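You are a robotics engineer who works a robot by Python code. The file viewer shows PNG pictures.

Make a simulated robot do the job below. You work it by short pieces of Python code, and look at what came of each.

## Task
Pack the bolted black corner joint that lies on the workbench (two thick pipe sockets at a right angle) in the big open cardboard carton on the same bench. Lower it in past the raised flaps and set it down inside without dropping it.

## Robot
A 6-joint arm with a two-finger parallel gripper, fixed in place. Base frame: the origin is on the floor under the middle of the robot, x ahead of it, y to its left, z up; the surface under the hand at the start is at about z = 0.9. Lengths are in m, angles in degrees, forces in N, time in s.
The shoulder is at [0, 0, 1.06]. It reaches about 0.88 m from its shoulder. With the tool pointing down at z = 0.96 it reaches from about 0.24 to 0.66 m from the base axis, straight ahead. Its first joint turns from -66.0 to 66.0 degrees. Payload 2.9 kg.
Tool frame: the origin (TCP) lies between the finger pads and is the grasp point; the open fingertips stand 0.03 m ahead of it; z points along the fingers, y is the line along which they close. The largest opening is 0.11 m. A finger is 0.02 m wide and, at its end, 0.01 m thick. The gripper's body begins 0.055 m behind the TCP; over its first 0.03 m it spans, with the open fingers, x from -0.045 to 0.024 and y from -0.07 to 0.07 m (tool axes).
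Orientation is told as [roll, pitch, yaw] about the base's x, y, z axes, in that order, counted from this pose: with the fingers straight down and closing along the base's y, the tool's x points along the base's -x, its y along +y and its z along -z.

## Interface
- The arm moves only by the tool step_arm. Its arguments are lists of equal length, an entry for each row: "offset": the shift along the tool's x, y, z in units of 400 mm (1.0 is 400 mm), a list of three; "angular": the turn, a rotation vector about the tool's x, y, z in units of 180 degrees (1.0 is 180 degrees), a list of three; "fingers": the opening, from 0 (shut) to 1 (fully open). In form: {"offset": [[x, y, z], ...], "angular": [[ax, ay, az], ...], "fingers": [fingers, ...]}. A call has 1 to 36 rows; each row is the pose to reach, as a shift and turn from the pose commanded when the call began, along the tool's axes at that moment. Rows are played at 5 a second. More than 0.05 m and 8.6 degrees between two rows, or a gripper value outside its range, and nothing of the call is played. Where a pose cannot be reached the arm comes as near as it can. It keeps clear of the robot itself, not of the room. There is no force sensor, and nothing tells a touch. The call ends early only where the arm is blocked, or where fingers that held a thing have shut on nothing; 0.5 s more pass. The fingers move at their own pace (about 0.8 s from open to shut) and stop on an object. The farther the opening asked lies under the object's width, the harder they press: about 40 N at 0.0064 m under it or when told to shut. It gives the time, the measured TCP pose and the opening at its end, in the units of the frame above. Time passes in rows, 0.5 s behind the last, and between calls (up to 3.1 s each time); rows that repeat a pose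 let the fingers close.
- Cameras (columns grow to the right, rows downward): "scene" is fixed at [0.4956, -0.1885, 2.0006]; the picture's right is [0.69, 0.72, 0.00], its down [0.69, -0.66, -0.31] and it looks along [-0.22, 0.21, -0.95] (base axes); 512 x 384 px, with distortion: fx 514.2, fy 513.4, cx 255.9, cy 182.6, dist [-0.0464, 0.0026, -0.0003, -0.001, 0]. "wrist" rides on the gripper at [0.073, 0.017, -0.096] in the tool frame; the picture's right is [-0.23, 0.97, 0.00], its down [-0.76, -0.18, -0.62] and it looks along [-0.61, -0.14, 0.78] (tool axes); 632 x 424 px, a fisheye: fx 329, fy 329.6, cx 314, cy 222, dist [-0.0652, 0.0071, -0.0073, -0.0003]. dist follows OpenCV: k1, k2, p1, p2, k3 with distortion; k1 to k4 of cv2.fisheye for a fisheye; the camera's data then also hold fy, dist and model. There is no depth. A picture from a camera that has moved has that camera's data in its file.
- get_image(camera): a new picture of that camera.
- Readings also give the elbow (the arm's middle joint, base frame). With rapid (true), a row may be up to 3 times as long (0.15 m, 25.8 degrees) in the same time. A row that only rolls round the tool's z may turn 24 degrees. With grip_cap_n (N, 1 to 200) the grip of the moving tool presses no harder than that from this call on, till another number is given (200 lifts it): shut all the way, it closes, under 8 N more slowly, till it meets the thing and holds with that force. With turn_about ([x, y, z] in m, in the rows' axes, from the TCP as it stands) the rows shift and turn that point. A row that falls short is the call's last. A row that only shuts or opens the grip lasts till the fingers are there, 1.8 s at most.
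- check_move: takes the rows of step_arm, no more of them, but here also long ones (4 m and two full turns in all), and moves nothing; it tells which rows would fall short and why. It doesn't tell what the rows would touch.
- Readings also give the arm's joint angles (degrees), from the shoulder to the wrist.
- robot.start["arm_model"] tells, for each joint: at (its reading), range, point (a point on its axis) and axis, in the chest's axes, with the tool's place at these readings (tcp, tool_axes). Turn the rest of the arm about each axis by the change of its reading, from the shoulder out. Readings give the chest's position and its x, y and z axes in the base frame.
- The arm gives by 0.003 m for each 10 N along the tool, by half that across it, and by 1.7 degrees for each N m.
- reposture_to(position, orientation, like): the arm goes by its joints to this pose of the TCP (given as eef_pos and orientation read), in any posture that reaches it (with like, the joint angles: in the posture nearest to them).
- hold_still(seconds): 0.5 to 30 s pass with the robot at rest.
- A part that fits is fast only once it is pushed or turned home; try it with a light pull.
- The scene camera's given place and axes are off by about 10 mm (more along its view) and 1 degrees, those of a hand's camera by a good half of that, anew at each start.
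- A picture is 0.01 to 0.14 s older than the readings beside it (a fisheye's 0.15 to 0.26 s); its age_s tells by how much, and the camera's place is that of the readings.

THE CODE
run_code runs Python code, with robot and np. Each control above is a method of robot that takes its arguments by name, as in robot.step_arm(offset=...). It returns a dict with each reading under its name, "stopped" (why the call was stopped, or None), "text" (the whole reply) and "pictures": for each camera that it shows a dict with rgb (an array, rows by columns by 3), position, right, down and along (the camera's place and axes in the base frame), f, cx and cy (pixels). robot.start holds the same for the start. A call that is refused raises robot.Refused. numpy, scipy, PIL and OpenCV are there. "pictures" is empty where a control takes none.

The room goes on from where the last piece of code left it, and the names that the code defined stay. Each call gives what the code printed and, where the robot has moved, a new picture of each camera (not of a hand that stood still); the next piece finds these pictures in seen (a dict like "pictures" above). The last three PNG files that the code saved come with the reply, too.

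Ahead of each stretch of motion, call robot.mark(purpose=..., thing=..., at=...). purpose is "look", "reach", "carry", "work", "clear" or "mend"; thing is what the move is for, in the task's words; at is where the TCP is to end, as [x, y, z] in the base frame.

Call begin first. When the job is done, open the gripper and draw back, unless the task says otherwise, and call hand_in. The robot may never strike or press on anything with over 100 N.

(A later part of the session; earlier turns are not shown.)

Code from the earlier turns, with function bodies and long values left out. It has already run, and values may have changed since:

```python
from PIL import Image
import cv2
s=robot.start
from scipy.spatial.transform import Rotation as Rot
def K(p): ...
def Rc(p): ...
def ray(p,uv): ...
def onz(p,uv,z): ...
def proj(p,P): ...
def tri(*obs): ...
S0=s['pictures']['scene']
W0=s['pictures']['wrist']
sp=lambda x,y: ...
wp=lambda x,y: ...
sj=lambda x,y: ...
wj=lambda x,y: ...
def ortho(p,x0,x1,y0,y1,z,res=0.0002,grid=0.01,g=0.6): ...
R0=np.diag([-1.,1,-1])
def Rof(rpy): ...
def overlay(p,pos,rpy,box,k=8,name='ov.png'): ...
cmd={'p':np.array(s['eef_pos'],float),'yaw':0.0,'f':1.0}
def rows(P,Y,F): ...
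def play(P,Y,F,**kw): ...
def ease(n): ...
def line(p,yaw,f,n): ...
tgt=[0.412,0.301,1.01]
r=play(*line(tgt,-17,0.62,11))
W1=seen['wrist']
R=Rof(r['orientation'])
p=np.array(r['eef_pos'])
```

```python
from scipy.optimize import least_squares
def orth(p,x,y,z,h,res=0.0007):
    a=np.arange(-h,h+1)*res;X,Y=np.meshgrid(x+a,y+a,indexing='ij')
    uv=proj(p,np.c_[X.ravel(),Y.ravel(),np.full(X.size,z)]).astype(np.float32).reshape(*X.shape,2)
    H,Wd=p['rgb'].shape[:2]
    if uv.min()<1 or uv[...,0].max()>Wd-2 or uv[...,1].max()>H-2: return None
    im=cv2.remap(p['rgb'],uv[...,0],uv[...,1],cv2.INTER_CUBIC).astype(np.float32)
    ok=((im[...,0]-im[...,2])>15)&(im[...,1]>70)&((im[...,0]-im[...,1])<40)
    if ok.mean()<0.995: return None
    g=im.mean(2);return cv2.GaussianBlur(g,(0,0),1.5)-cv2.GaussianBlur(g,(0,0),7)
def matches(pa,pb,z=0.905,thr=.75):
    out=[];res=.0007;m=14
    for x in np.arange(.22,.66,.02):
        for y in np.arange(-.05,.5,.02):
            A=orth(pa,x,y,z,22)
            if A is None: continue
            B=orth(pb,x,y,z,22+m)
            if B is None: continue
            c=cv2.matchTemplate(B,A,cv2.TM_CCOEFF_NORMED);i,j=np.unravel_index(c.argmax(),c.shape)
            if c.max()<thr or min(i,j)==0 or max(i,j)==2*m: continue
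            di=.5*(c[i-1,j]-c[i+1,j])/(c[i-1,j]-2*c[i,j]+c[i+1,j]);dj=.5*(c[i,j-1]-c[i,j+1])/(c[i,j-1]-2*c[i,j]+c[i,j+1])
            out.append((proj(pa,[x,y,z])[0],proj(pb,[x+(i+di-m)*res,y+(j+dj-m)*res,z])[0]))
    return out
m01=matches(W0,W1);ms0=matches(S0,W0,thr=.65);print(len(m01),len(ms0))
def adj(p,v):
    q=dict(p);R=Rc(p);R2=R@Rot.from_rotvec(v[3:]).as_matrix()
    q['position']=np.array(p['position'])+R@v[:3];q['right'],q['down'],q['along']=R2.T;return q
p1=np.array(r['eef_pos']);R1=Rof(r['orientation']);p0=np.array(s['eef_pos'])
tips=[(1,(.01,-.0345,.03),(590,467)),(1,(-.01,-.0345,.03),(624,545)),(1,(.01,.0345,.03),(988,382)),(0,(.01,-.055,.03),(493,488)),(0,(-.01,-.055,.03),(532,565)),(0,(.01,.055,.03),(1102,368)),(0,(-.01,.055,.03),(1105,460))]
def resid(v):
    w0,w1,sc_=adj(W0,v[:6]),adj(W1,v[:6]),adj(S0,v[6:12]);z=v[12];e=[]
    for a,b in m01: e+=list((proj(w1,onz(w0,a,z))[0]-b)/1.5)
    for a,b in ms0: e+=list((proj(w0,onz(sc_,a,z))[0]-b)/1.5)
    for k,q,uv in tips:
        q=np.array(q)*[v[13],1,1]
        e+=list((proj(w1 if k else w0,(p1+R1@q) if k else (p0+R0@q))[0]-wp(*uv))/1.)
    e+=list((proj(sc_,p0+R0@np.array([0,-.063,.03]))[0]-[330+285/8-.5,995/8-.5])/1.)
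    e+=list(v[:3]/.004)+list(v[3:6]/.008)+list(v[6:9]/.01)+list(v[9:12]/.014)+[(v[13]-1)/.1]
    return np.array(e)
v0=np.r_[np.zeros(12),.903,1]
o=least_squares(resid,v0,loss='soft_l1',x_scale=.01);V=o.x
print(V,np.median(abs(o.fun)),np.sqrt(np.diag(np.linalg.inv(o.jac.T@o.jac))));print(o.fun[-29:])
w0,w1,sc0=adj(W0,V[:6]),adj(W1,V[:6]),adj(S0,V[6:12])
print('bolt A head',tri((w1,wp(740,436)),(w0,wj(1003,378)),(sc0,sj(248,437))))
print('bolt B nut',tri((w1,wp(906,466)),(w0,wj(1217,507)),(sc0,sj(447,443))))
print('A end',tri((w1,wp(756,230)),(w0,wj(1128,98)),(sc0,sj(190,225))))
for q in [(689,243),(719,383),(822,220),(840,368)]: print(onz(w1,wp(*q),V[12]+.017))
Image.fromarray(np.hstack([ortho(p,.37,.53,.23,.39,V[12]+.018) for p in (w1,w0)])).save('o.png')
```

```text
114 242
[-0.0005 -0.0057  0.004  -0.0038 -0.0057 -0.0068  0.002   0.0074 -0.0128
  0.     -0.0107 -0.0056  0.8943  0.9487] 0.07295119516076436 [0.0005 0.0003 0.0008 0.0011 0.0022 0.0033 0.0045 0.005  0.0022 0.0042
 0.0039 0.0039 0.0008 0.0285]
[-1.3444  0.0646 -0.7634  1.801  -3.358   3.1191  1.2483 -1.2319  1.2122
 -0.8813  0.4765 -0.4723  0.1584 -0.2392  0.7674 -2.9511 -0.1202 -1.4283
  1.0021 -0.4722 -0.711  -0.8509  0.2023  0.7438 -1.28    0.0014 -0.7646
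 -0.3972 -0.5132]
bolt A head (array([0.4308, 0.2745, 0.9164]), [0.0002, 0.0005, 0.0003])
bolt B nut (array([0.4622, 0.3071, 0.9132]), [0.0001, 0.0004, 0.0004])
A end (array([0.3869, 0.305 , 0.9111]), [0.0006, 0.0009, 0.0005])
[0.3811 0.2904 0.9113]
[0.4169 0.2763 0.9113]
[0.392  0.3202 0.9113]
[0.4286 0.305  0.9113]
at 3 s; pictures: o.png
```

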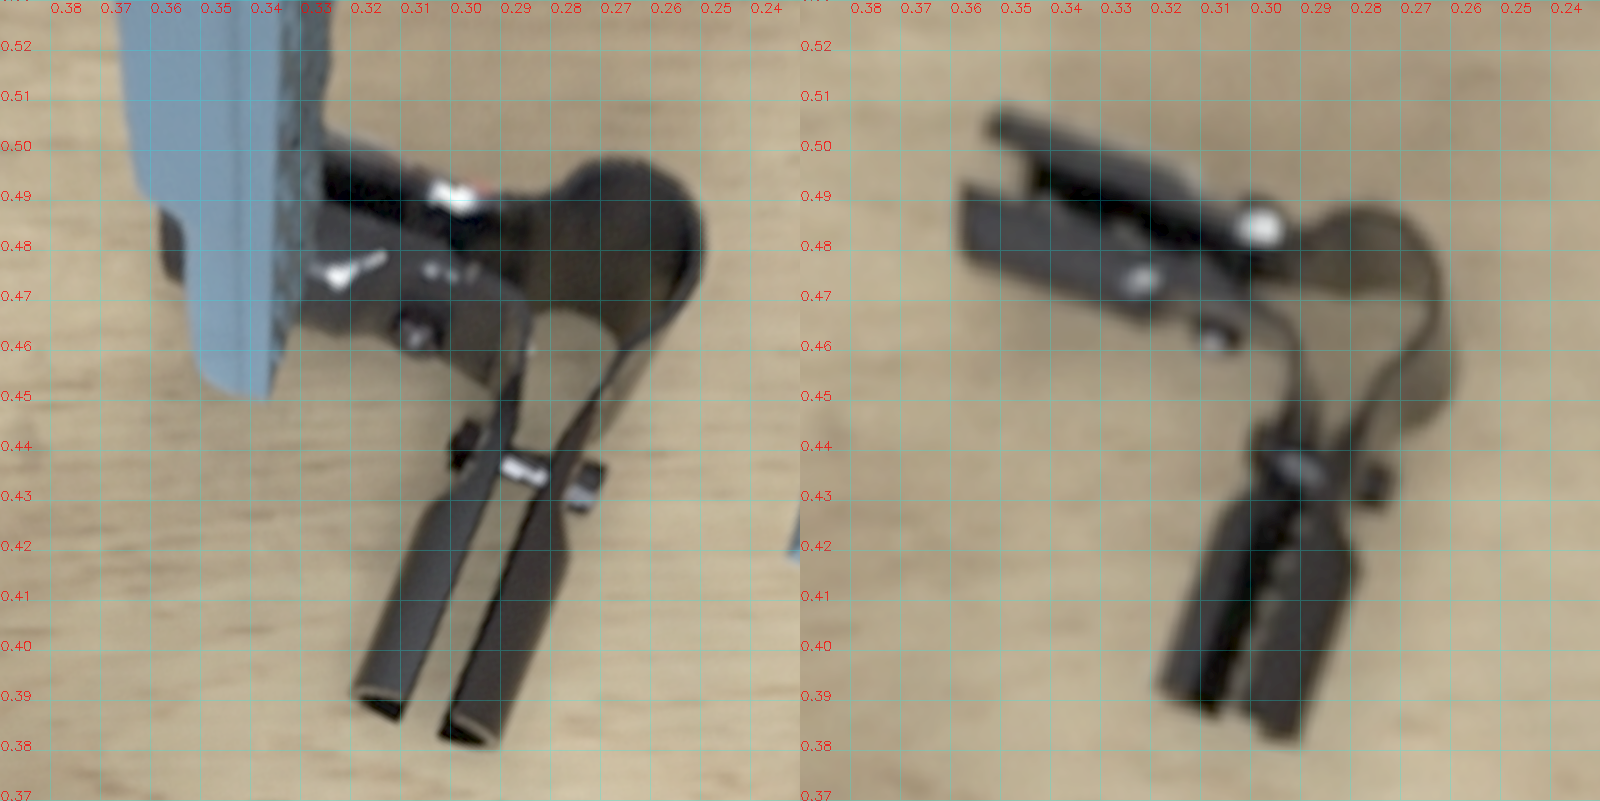

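```python
G=[0.4128,0.2953,0.932]
robot.mark(purpose='reach',thing='bolted black corner joint',at=G)
P,Y,F=line(G,-21.3,0.62,6)
r=play(P+[P[-1]],Y+[Y[-1]],F+[0.0])
```

```text
clock: 5.2
eef_pos: [0.4135, 0.2941, 0.9306]
orientation: [0.0, 0.1, -21.2]
gripper_width: 0.0312
joint angles: [-35.5, 39.9, 0.0, 92.8, -0.1, 47.3, 56.8]
elbow: [0.2125, 0.1471, 1.3225]
joints allow a turn about the tool's z of: [110.0, -230.0]
chest position: [0.0004, 0.0013, 1.0611]
chest axes: [[1.0, 0.0, 0.0], [0.0, 1.0, 0.0], [0.0, 0.0, 1.0]]
stopped None
at 5 s; pictures: scene, wrist
```

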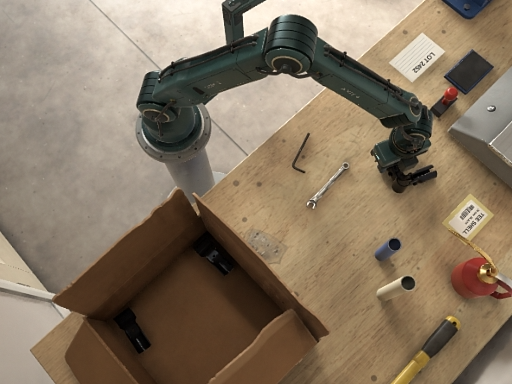

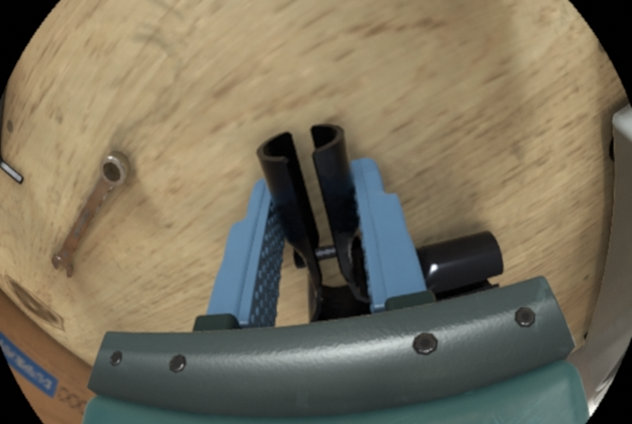

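```python
Wg=seen['wrist'];rg=r
print('hinge',tri((sc0,sp(600,648)),(w0,wp(108,234))))
print([onz(sc0,sp(*q),1.035) for q in [(600,648),(953,1024),(255,952)]])
for z in (1.13,1.17):
    print(z,{k:onz(sc0,sp(*q),z)[:2] for k,q in dict(L1=(583,580),L2=(985,1000),N1=(535,563),N2=(160,898),F1=(875,928),Fm=(785,990),F2=(630,1140),R1=(195,1070)).items()})
# left flap top edge in wrist picture, on plane y=-0.097
for q in [(0,520),(100,680),(200,790),(245,835)]:
    o_,d=ray(w0,wp(*q));print(o_+d*(-.097-o_[1])/d[1])
print('floor',[onz(sc0,sp(*q),.902) for q in [(680,825),(700,790),(420,1060),(452,1038),(385,922)]])
def bez(ctrl,n,ramp=.25):
    from math import comb
    c=np.array(ctrl,float);k=len(c)-1;t=np.linspace(0,1,600)
    B=sum(comb(k,i)*(t**i*(1-t)**(k-i))[:,None]*c[i] for i in range(k+1))
    L=np.r_[0,np.cumsum(np.linalg.norm(np.diff(B,axis=0),axis=1))]
    u=(np.arange(n)+.5)/n;v=np.sin(np.pi/2*np.minimum(1,np.minimum(u,1-u)/ramp));a=np.cumsum(v)/v.sum()
    return [np.array([np.interp(x*L[-1],L,B[:,j]) for j in range(3)]) for x in a],a
A_=[0.36,-0.248,1.26]
Pc,a=bez([cmd['p'],cmd['p']+[0,0,.22],[.41,.28,1.31],[.41,.0,1.29],A_],26)
b=np.clip((a-.12)/.88,0,1);Yc=list(-21.3+(-90+21.3)*b*b*(3-2*b))
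for p_,y in zip(Pc,Yc):print(p_,round(y,1))
print(robot.check_move(**rows(Pc+[[.37,-.245,1.1],[.37,-.245,.935]],Yc+[-90,-90],[0]*28))['text'])
```

```text
hinge (array([ 0.2424, -0.1116,  1.0318]), [0.0003, 0.0003])
[array([ 0.2436, -0.1119,  1.035 ]), array([ 0.5676, -0.1112,  1.035 ]), array([ 0.2432, -0.3962,  1.035 ])]
1.13 {'L1': array([ 0.2306, -0.0997]), 'L2': array([ 0.5646, -0.0975]), 'N1': array([ 0.2028, -0.1137]), 'N2': array([ 0.2081, -0.3982]), 'F1': array([ 0.4952, -0.1145]), 'Fm': array([ 0.4852, -0.174 ]), 'F2': array([ 0.4854, -0.2885]), 'R1': array([ 0.2963, -0.4399])}
1.17 {'L1': array([ 0.2431, -0.104 ]), 'L2': array([ 0.5619, -0.102 ]), 'N1': array([ 0.2165, -0.1174]), 'N2': array([ 0.2216, -0.389 ]), 'F1': array([ 0.4956, -0.1181]), 'Fm': array([ 0.4861, -0.1749]), 'F2': array([ 0.4863, -0.2842]), 'R1': array([ 0.3058, -0.4287])}
[ 0.3244 -0.097   1.1893]
[ 0.4174 -0.097   1.1915]
[ 0.5001 -0.097   1.1887]
[ 0.5394 -0.097   1.1885]
floor [array([ 0.3455, -0.145 ,  0.902 ]), array([ 0.3367, -0.1176,  0.902 ]), array([ 0.343 , -0.3842,  0.902 ]), array([ 0.3468, -0.3586,  0.902 ]), array([ 0.254, -0.343,  0.902])]
[0.4128 0.2953 0.9364] -21.3
[0.4128 0.2953 0.9495] -21.3
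[0.4128 0.295  0.9705] -21.3
[0.4127 0.2943 0.9981] -21.3
[0.4126 0.2924 1.0306] -21.3
[0.4124 0.2886 1.0662] -22.0
[0.4121 0.2817 1.1024] -23.7
[0.4117 0.2708 1.1376] -26.3
[0.411  0.2547 1.1707] -29.7
[0.4101 0.2325 1.2001] -33.8
[0.4089 0.2049 1.2244] -38.4
[0.4073 0.1732 1.2431] -43.4
[0.4054 0.139  1.2566] -48.7
[0.4031 0.1034 1.2659] -54.1
[0.4005 0.0671 1.2719] -59.6
[0.3975 0.0305 1.2754] -65.0
[ 0.3942 -0.0061  1.2769] -70.2
[ 0.3904 -0.0428  1.2769] -75.0
[ 0.3863 -0.0794  1.2756] -79.4
[ 0.3817 -0.116   1.2734] -83.2
[ 0.3767 -0.1513  1.2705] -86.2
[ 0.3717 -0.1834  1.2673] -88.2
[ 0.3671 -0.2105  1.2644] -89.4
[ 0.3633 -0.2309  1.262 ] -89.9
[ 0.3609 -0.2437  1.2605] -90.0
[ 0.36  -0.248  1.26 ] -90.0
every row is in reach
at 5 s; pictures: scene, wrist
```

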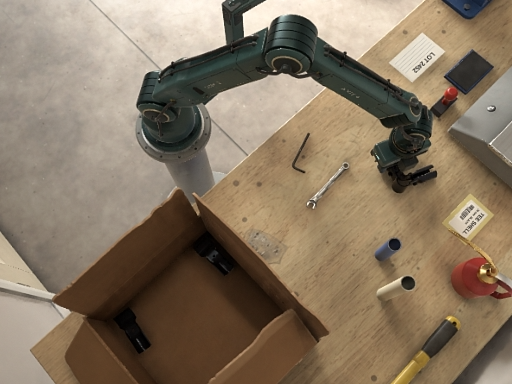

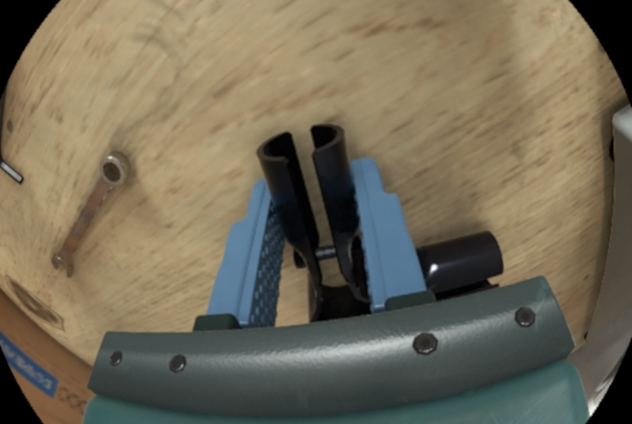

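```python
t=[0.4128,0.2953,1.0]
robot.mark(purpose='carry',thing='bolted black corner joint',at=t)
r=play(*line(t,-21.3,0,5))
```

```text
clock: 6.6
eef_pos: [0.4105, 0.2938, 1.0017]
orientation: [0.0, 0.2, -21.2]
gripper_width: 0.031
joint angles: [-35.4, 33.7, 0.0, 89.6, -0.4, 56.8, 56.9]
elbow: [0.1871, 0.1302, 1.3475]
joints allow a turn about the tool's z of: [110.0, -230.0]
chest position: [0.0004, 0.0013, 1.0611]
chest axes: [[1.0, 0.0, 0.0], [0.0, 1.0, 0.0], [0.0, 0.0, 1.0]]
stopped None
at 7 s; pictures: scene, wrist
```

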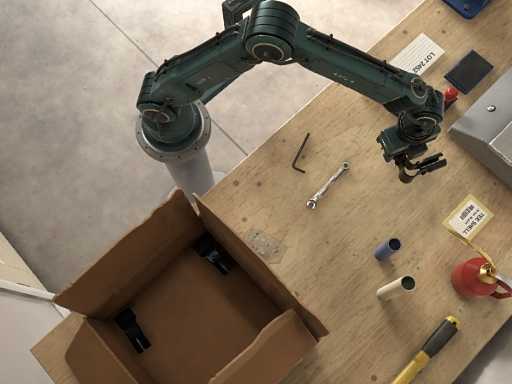

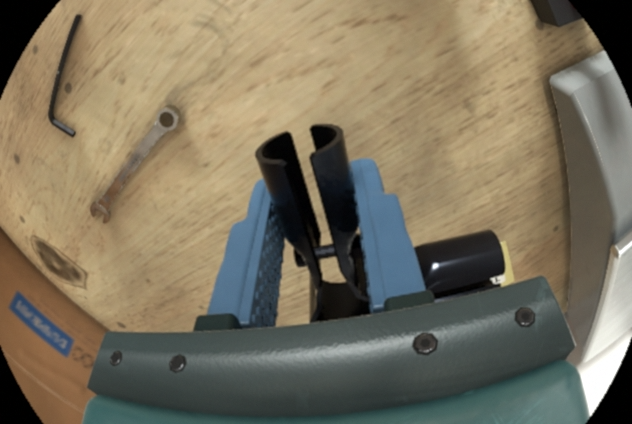

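```python
A_=[0.36,-0.255,1.255]
Pc,a=bez([cmd['p'],cmd['p']+[0,0,.16],[.41,.26,1.31],[.41,.0,1.29],A_],24)
Yc=list(-21.3+(-90+21.3)*a*a*(3-2*a))
robot.mark(purpose='carry',thing='bolted black corner joint',at=A_)
r=play(Pc,Yc,[0]*len(Pc))
```

```text
clock: 11.8
eef_pos: [0.36, -0.2548, 1.2564]
orientation: [0.0, 0.5, -89.8]
gripper_width: 0.031
joint angles: [34.9, 16.3, 0.0, 69.4, 4.5, 94.5, 50.6]
elbow: [0.1075, -0.0748, 1.4023]
joints allow a turn about the tool's z of: [120.0, -230.0]
chest position: [0.0004, 0.0013, 1.0611]
chest axes: [[1.0, 0.0, 0.0], [0.0, 1.0, 0.0], [0.0, 0.0, 1.0]]
stopped None
at 12 s; pictures: scene, wrist
```

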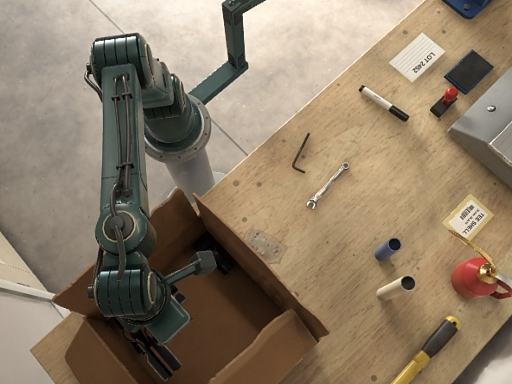

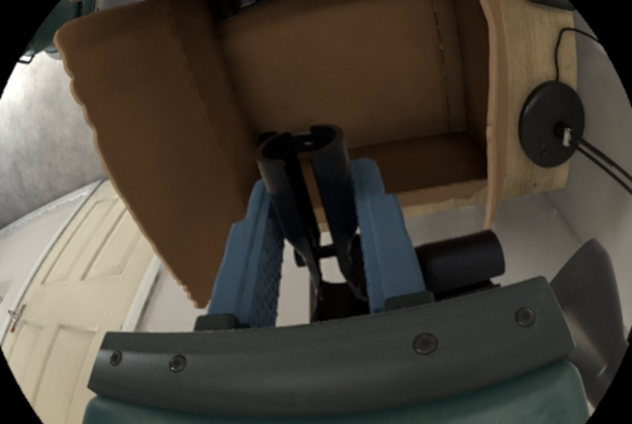

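```python
W2=adj(seen['wrist'],V[:6]);S2=adj(seen['scene'],V[6:12]);r2=r
im=cv2.resize(W2['rgb'],None,fx=2.5,fy=2.5,interpolation=cv2.INTER_CUBIC);im=(255*(im/255.)**.55).astype(np.uint8)
def pl(im,p,pts,col,k=2.5):
    for a,b in zip(pts[:-1],pts[1:]):
        u=(proj(p,np.linspace(a,b,25))+.5)*k
        for q in u: cv2.circle(im,(int(q[0]),int(q[1])),2,col,-1)
rect=lambda z:[[.244,-.112,z],[.244,-.396,z],[.567,-.396,z],[.567,-.112,z]]
pl(im,W2,rect(.9),(0,255,0));pl(im,W2,rect(1.035),(0,255,255));pl(im,W2,[[.486,-.15,1.15],[.486,-.39,1.15]],(255,0,0))
Image.fromarray(im).save('wr.png')
overlay(S2,r['eef_pos'],r['orientation'],(60,190,260,384),k=6)
```

```text
at 12 s; pictures: wr.png, ov.png
```

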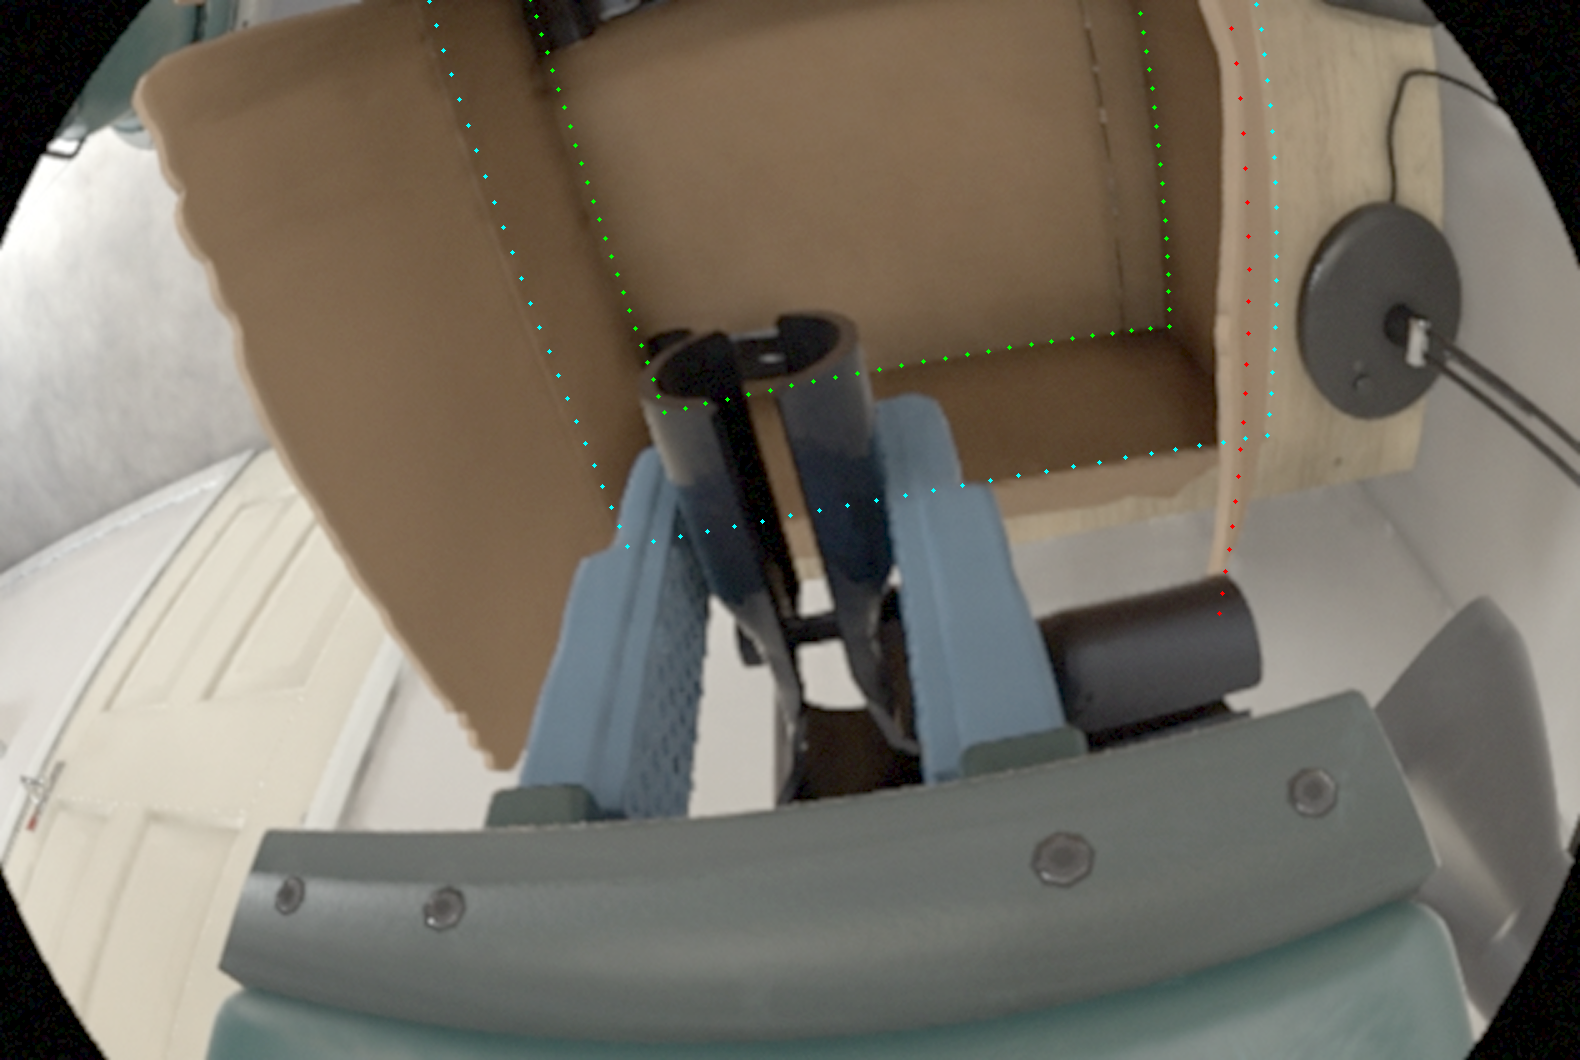

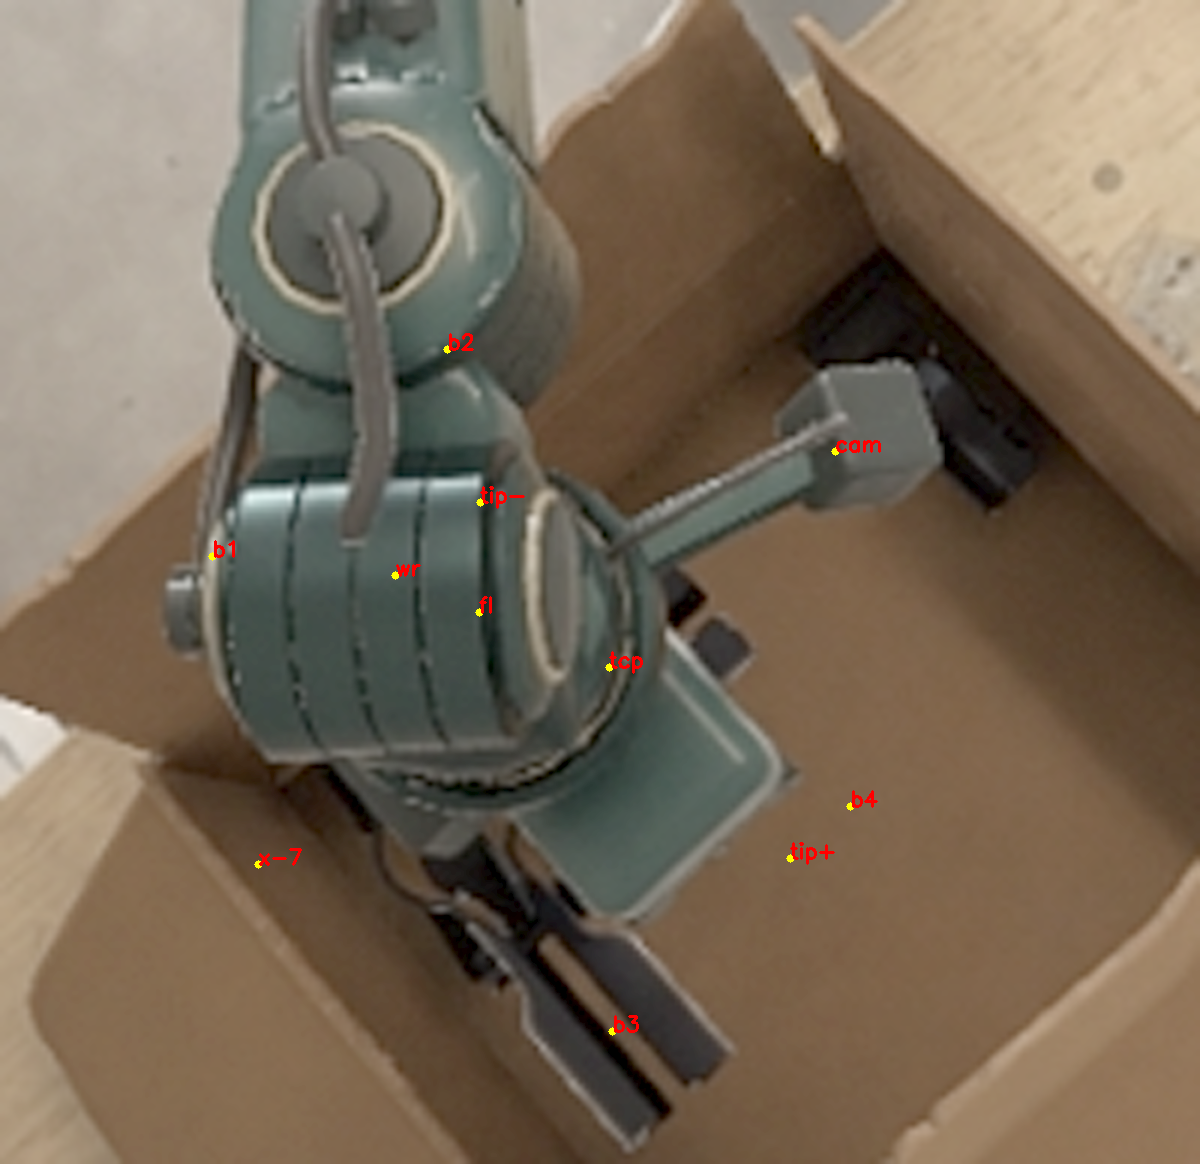

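```python
B_=[0.368,-0.253,0.98]
Pd,a=bez([cmd['p'],[.357,-.255,1.15],[.36,-.254,1.06],B_],14,ramp=.35)
robot.mark(purpose='carry',thing='bolted black corner joint',at=B_)
r=play(Pd,[-90]*len(Pd),[0]*len(Pd))
```

```text
clock: 15.0
eef_pos: [0.3662, -0.2551, 0.9788]
orientation: [0.0, 0.2, -89.9]
gripper_width: 0.031
joint angles: [34.9, 27.9, 0.0, 104.9, -0.2, 47.4, 55.2]
elbow: [0.1628, -0.1114, 1.3723]
joints allow a turn about the tool's z of: [110.0, -220.0]
chest position: [0.0004, 0.0013, 1.0611]
chest axes: [[1.0, 0.0, 0.0], [0.0, 1.0, 0.0], [0.0, 0.0, 1.0]]
stopped None
at 15 s; pictures: scene, wrist
```

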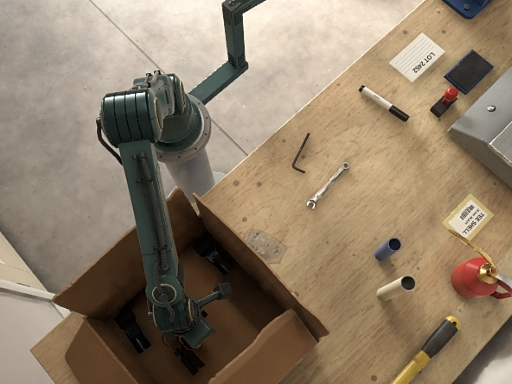

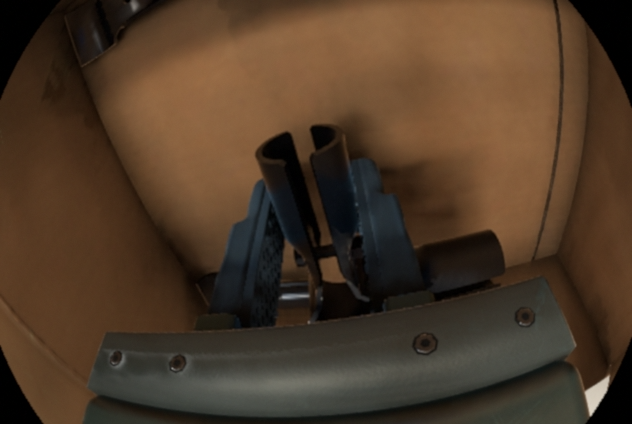

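```python
W3=adj(seen['wrist'],V[:6]);S3=adj(seen['scene'],V[6:12]);r3=r
def crop(p,box,k,g=.6):
    x0,y0,x1,y1=box;im=cv2.resize(p['rgb'][y0:y1,x0:x1],None,fx=k,fy=k,interpolation=cv2.INTER_CUBIC)
    return (255*(im/255.)**g).astype(np.uint8)
Image.fromarray(crop(W3,(0,0,632,424),2.5)).save('wr.png')
Image.fromarray(np.hstack([ortho(p,.22,.60,-.42,-.09,.90,res=.0004,grid=.02) for p in (W2,W3)])).save('o.png')
# seam
def seam(p,rowsv,f):
    g=p['rgb'].astype(float).mean(2);out=[]
    for v in rowsv:
        c=int(f(v));seg=g[v,c-5:c+6];seg=seg-np.linspace(seg[0],seg[-1],11);j=seg[1:-1].argmin()+1
        if seg[j]>-4: continue
        out.append((c-5+j+.5*(seg[j-1]-seg[j+1])/(seg[j-1]-2*seg[j]+seg[j+1]),v))
    return out
s3=seam(W3,range(10,250,10),lambda v:np.interp(v,[0,50,100,150,200,258],[555,560,561,557,549,534]))
s2=seam(W2,range(4,130,4),lambda v:np.interp(v,[0,45,85,130],[433,441,446,449]))
for z in (.89,.895,.9,.905,.91):
    o_=[]
    for p,ss in ((W2,s2),(W3,s3)):
        Q=np.array([onz(p,u,z) for u in ss]);o_.append(np.polyval(np.polyfit(Q[:,1],Q[:,0],1),[-.2,-.36]))
    print(z,o_)
```

```text
0.89 [array([0.5354, 0.5382]), array([0.5406, 0.5416])]
0.895 [array([0.5337, 0.5364]), array([0.5361, 0.5371])]
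0.9 [array([0.5319, 0.5347]), array([0.5317, 0.5327])]
0.905 [array([0.5301, 0.5329]), array([0.5273, 0.5283])]
0.91 [array([0.5284, 0.5312]), array([0.5228, 0.5238])]
at 15 s; pictures: wr.png, o.png
```

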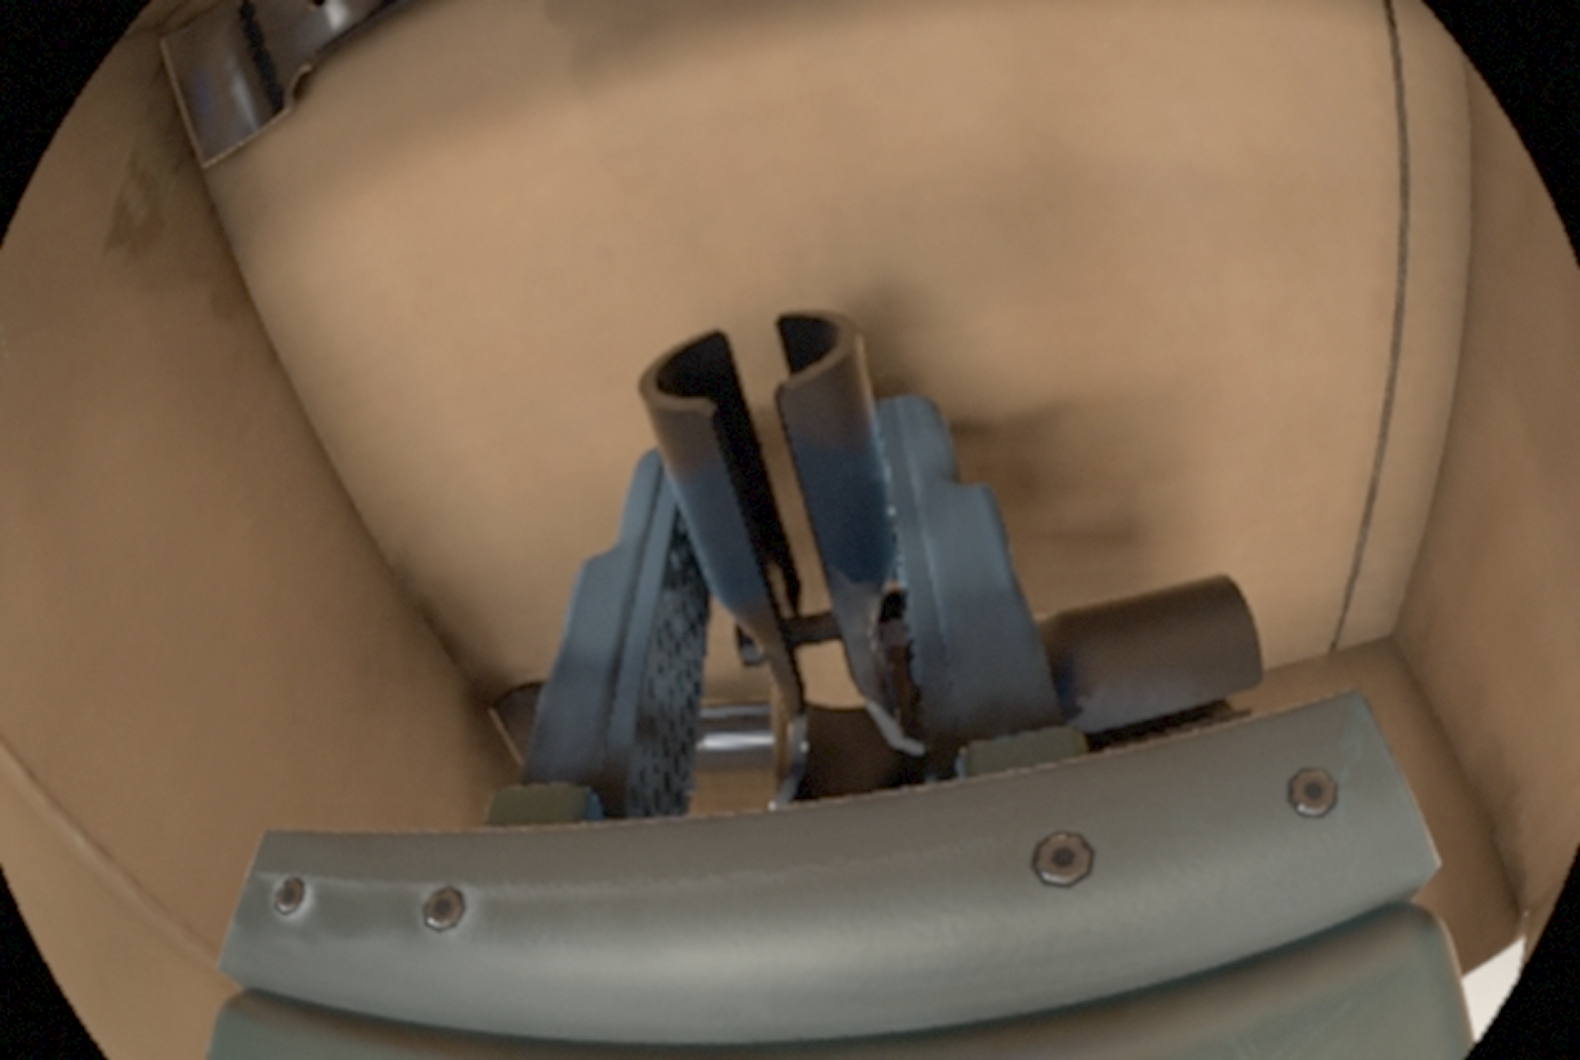

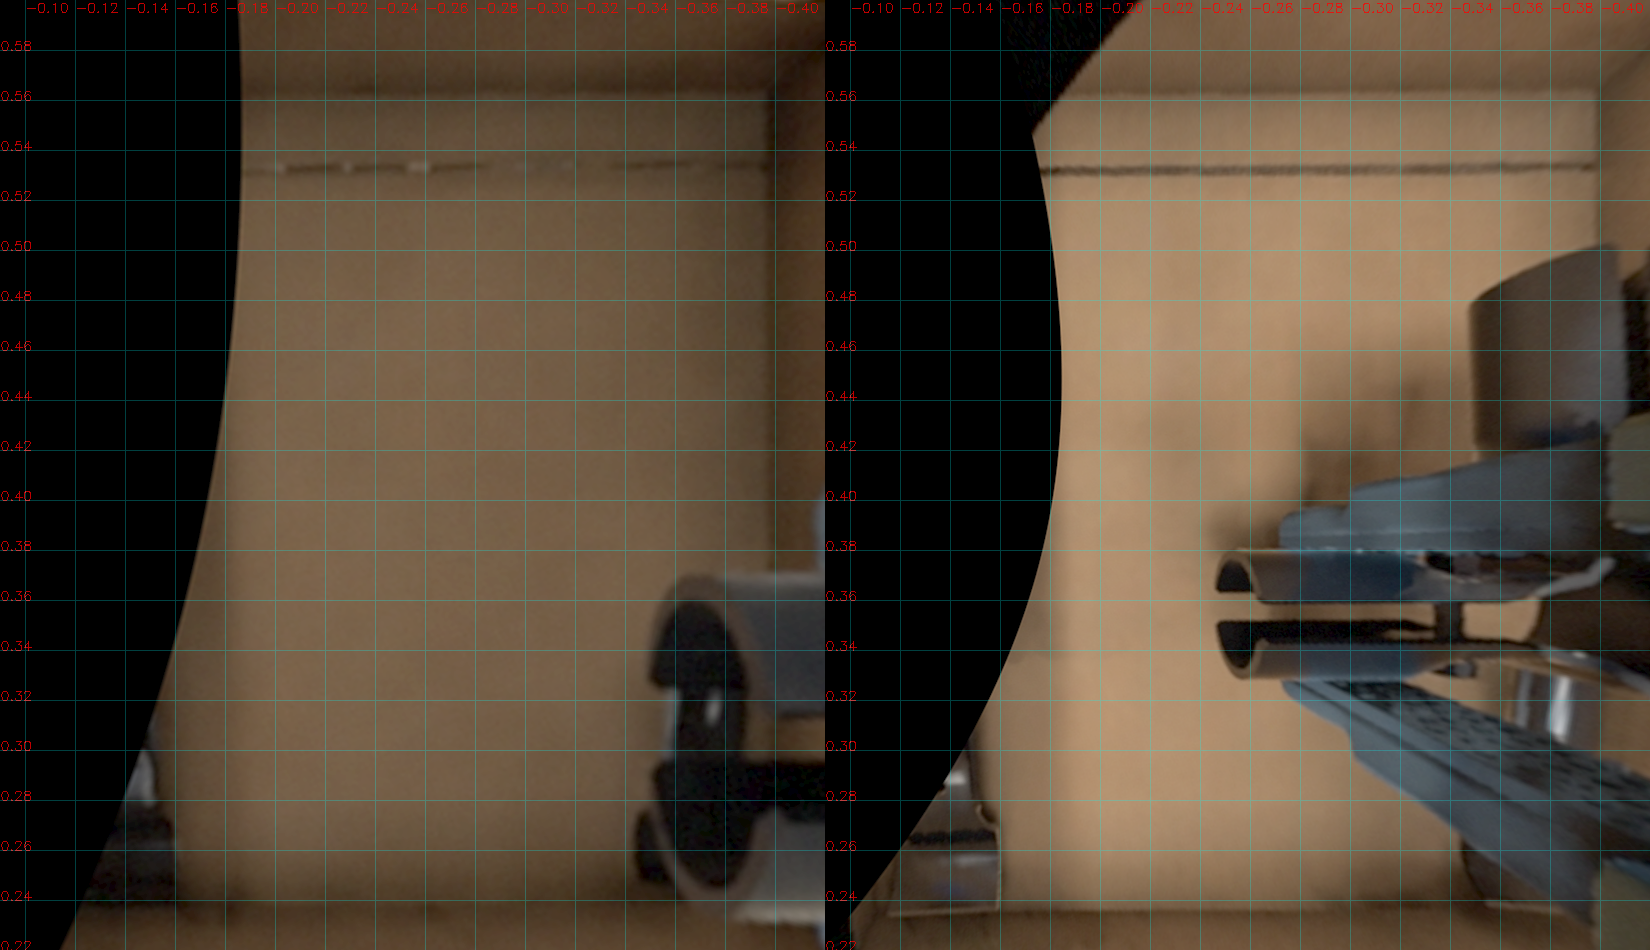

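```python
C_=[0.368,-0.253,0.9355]
robot.mark(purpose='carry',thing='bolted black corner joint',at=C_)
zs=[.975,.965,.954,.946,.941,.938,.9365,.9355]
r=play([[C_[0],C_[1],z] for z in zs],[-90]*8,[0]*8)
```

```text
clock: 16.7
eef_pos: [0.3685, -0.255, 0.9386]
orientation: [0.4, -0.6, -90.1]
gripper_width: 0.031
joint angles: [34.4, 31.8, 0.0, 107.1, 0.4, 40.6, 55.3]
elbow: [0.1777, -0.1234, 1.3566]
joints allow a turn about the tool's z of: [110.0, -220.0]
chest position: [0.0003, 0.0014, 1.0611]
chest axes: [[1.0, 0.0, 0.0001], [0.0, 1.0, -0.0001], [-0.0001, 0.0001, 1.0]]
stopped None
at 17 s; pictures: scene, wrist
```

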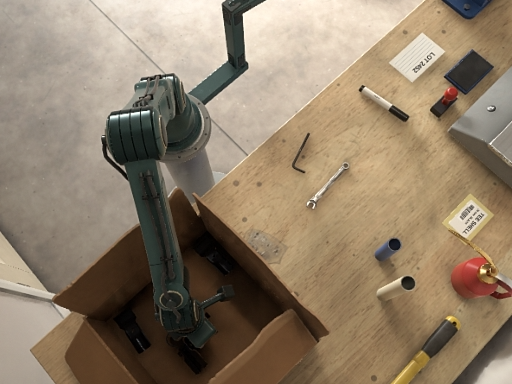

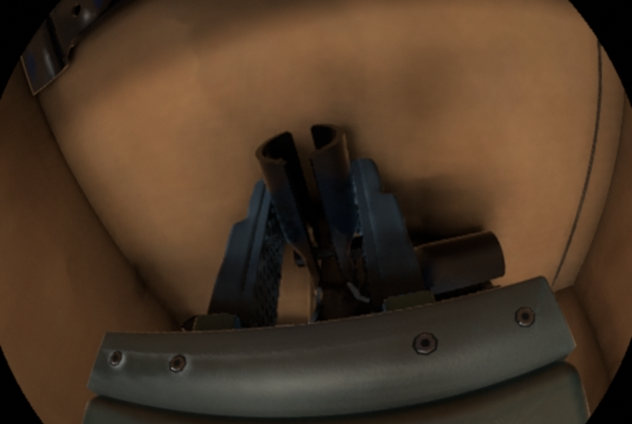

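```python
D_=[0.362,-0.25,1.30]
robot.mark(purpose='clear',thing='bolted black corner joint',at=D_)
Pu,a=bez([cmd['p'],[.368,-.253,1.05],[.362,-.252,1.15],D_],15,ramp=.35)
Fu=[0.6+0.4*float(np.clip((x-.25)/.6,0,1)) for x in a]
r=play([cmd['p']]+Pu,[-90]*16,[0.6]+Fu)
```

```text
clock: 20.8
eef_pos: [0.3623, -0.2513, 1.2979]
orientation: [0.2, -0.2, -90.0]
gripper_width: 0.1098
joint angles: [34.7, 18.2, 0.0, 58.7, -0.1, 103.0, 55.4]
elbow: [0.118, -0.0801, 1.3999]
joints allow a turn about the tool's z of: [120.0, -230.0]
chest position: [0.0004, 0.0013, 1.0611]
chest axes: [[1.0, 0.0, 0.0], [0.0, 1.0, 0.0], [0.0, 0.0, 1.0]]
stopped None
at 21 s; pictures: scene, wrist
```

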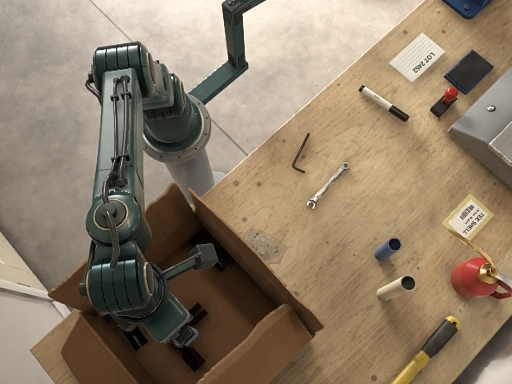

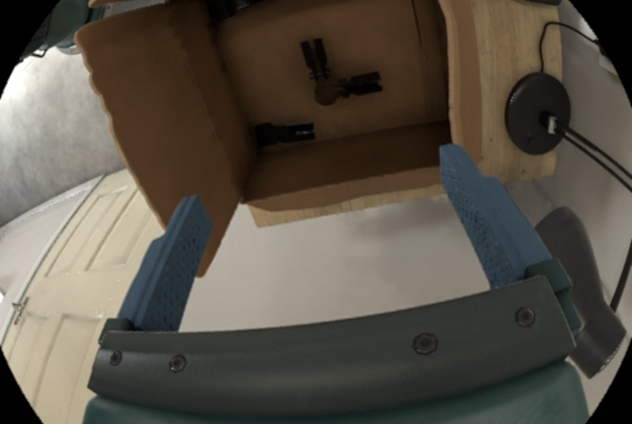

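```python
S4=seen['scene'];W4=seen['wrist']
S5=robot.get_image(camera='scene')['pictures']['scene'];W5=robot.get_image(camera='wrist')['pictures']['wrist']
bx=(30,170,350,384)
Image.fromarray(np.vstack([np.hstack([crop(S0,bx,2.5),crop(S3,bx,2.5)]),np.hstack([crop(S4,bx,2.5),crop(S5,bx,2.5)])])).save('cmp.png')
Image.fromarray(np.hstack([ortho(p,.20,.60,-.42,-.09,.90,res=.0004,grid=.02) for p in (W2,adj(W5,V[:6]))])).save('o.png')
d=np.abs(S5['rgb'].astype(int)-S0['rgb']).max(2)
Image.fromarray(np.clip(d*3,0,255).astype(np.uint8)).resize((1024,768)).save('d.png')
```

```text
at 21 s; pictures: cmp.png, o.png, d.png
```

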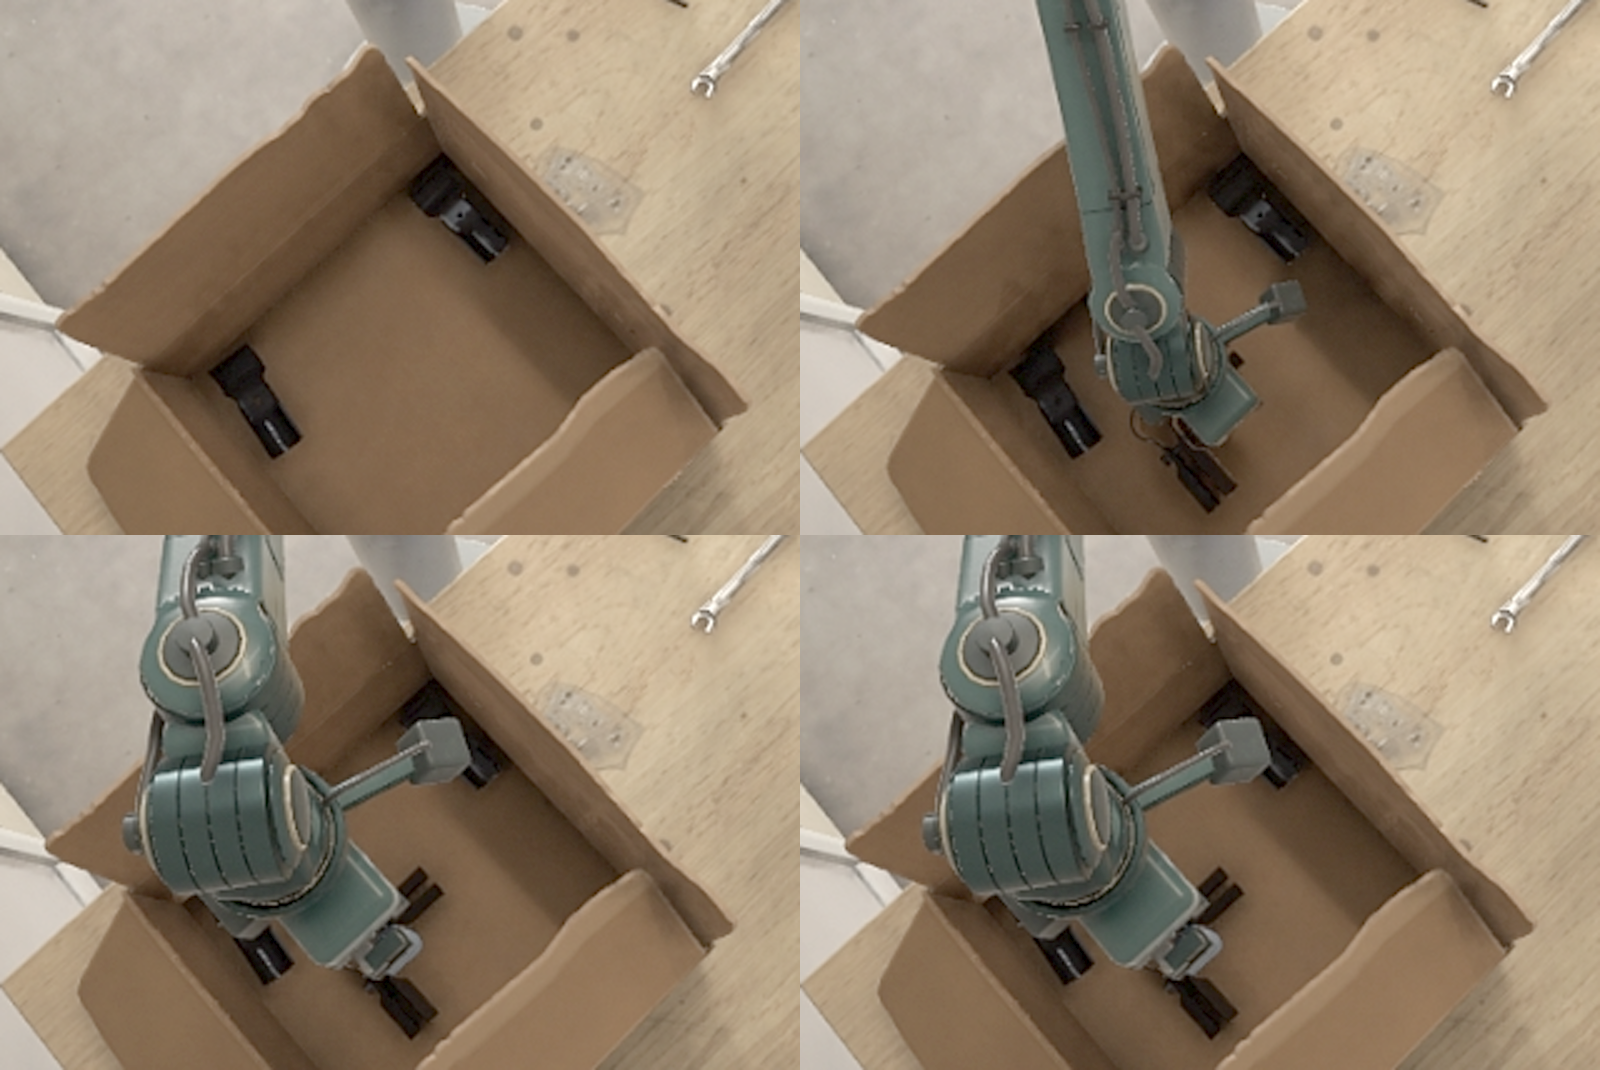

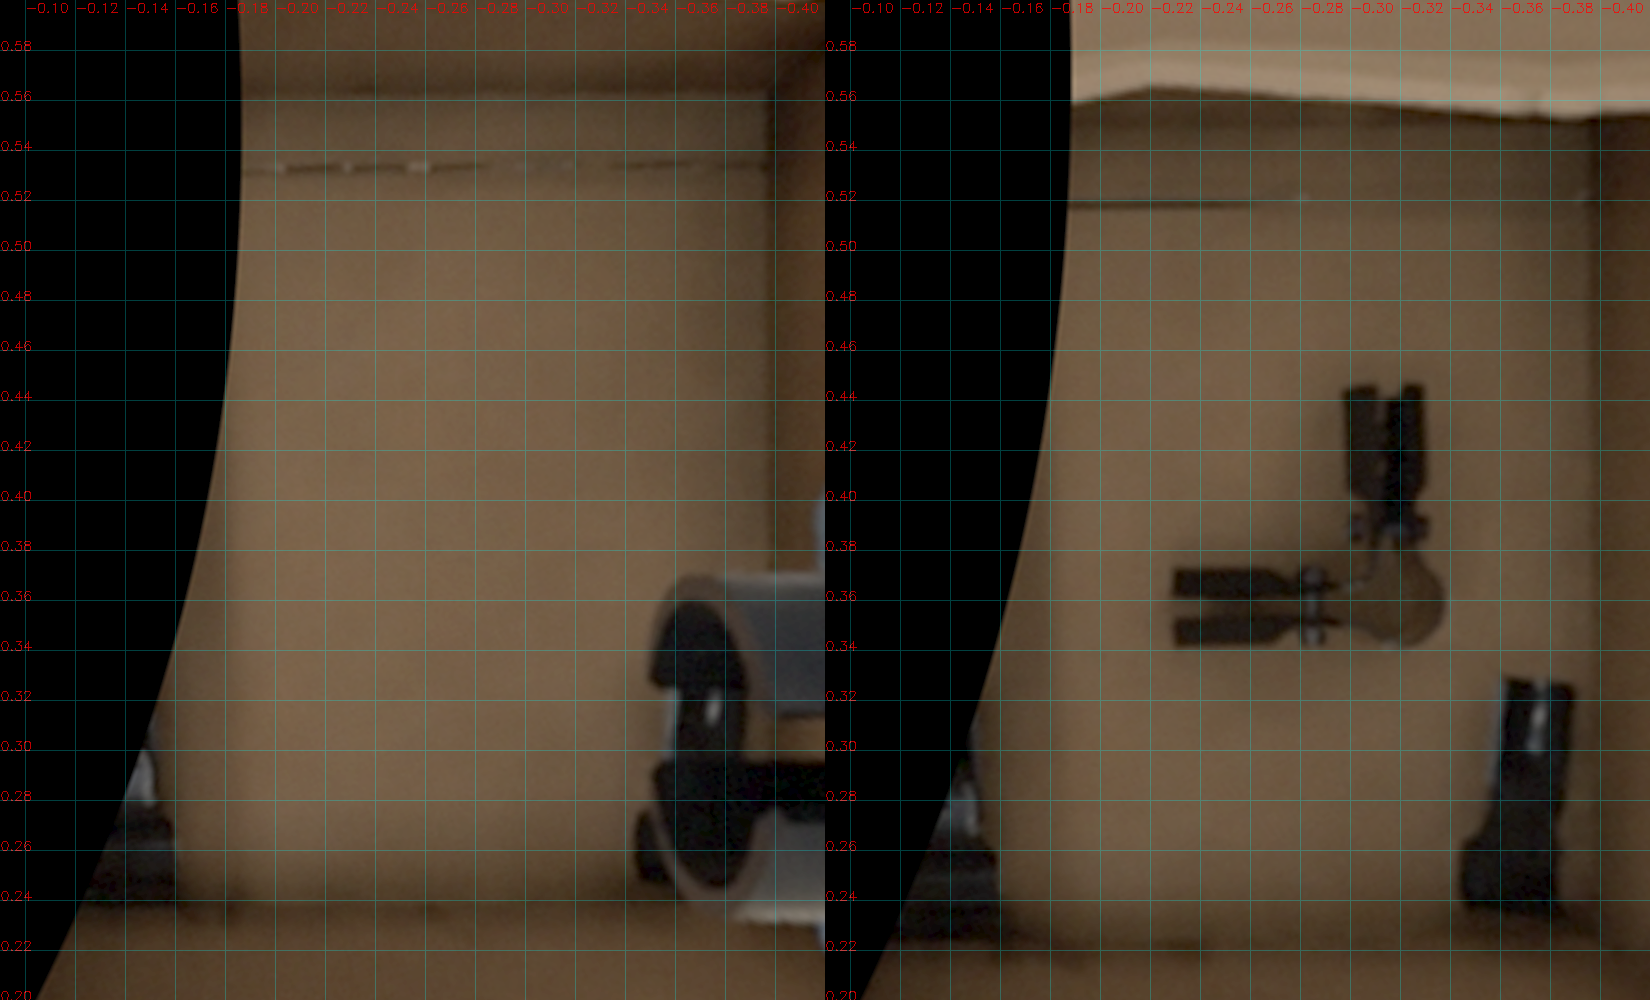

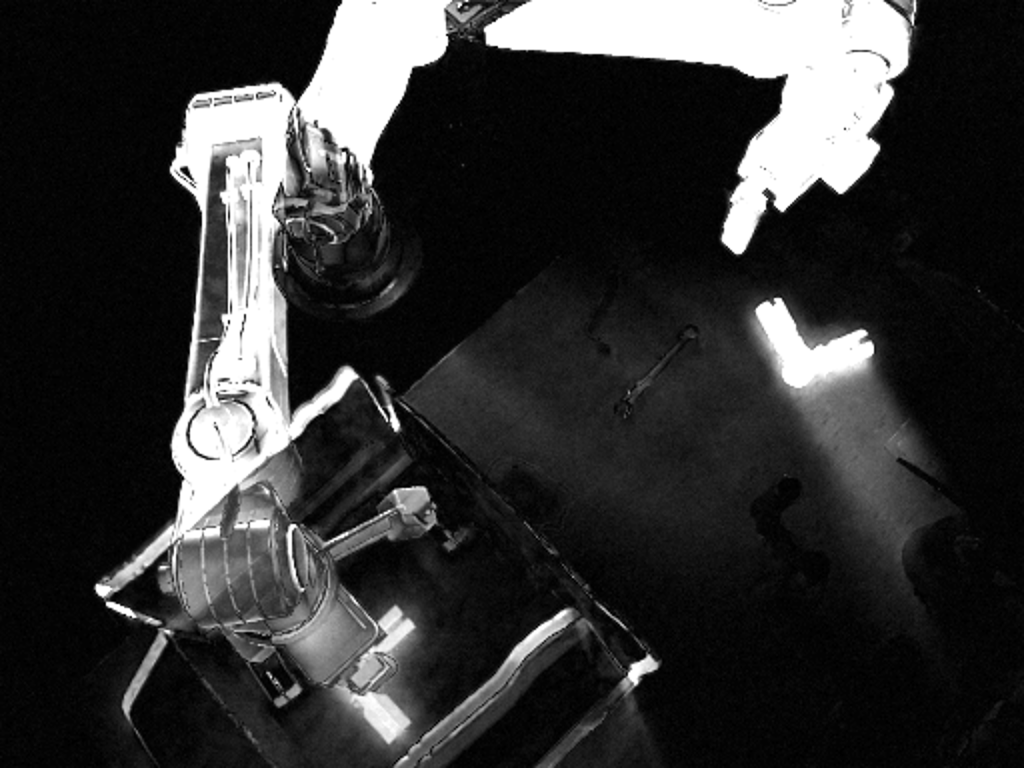

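Request:
hand_in()

```text
Handed in.
```

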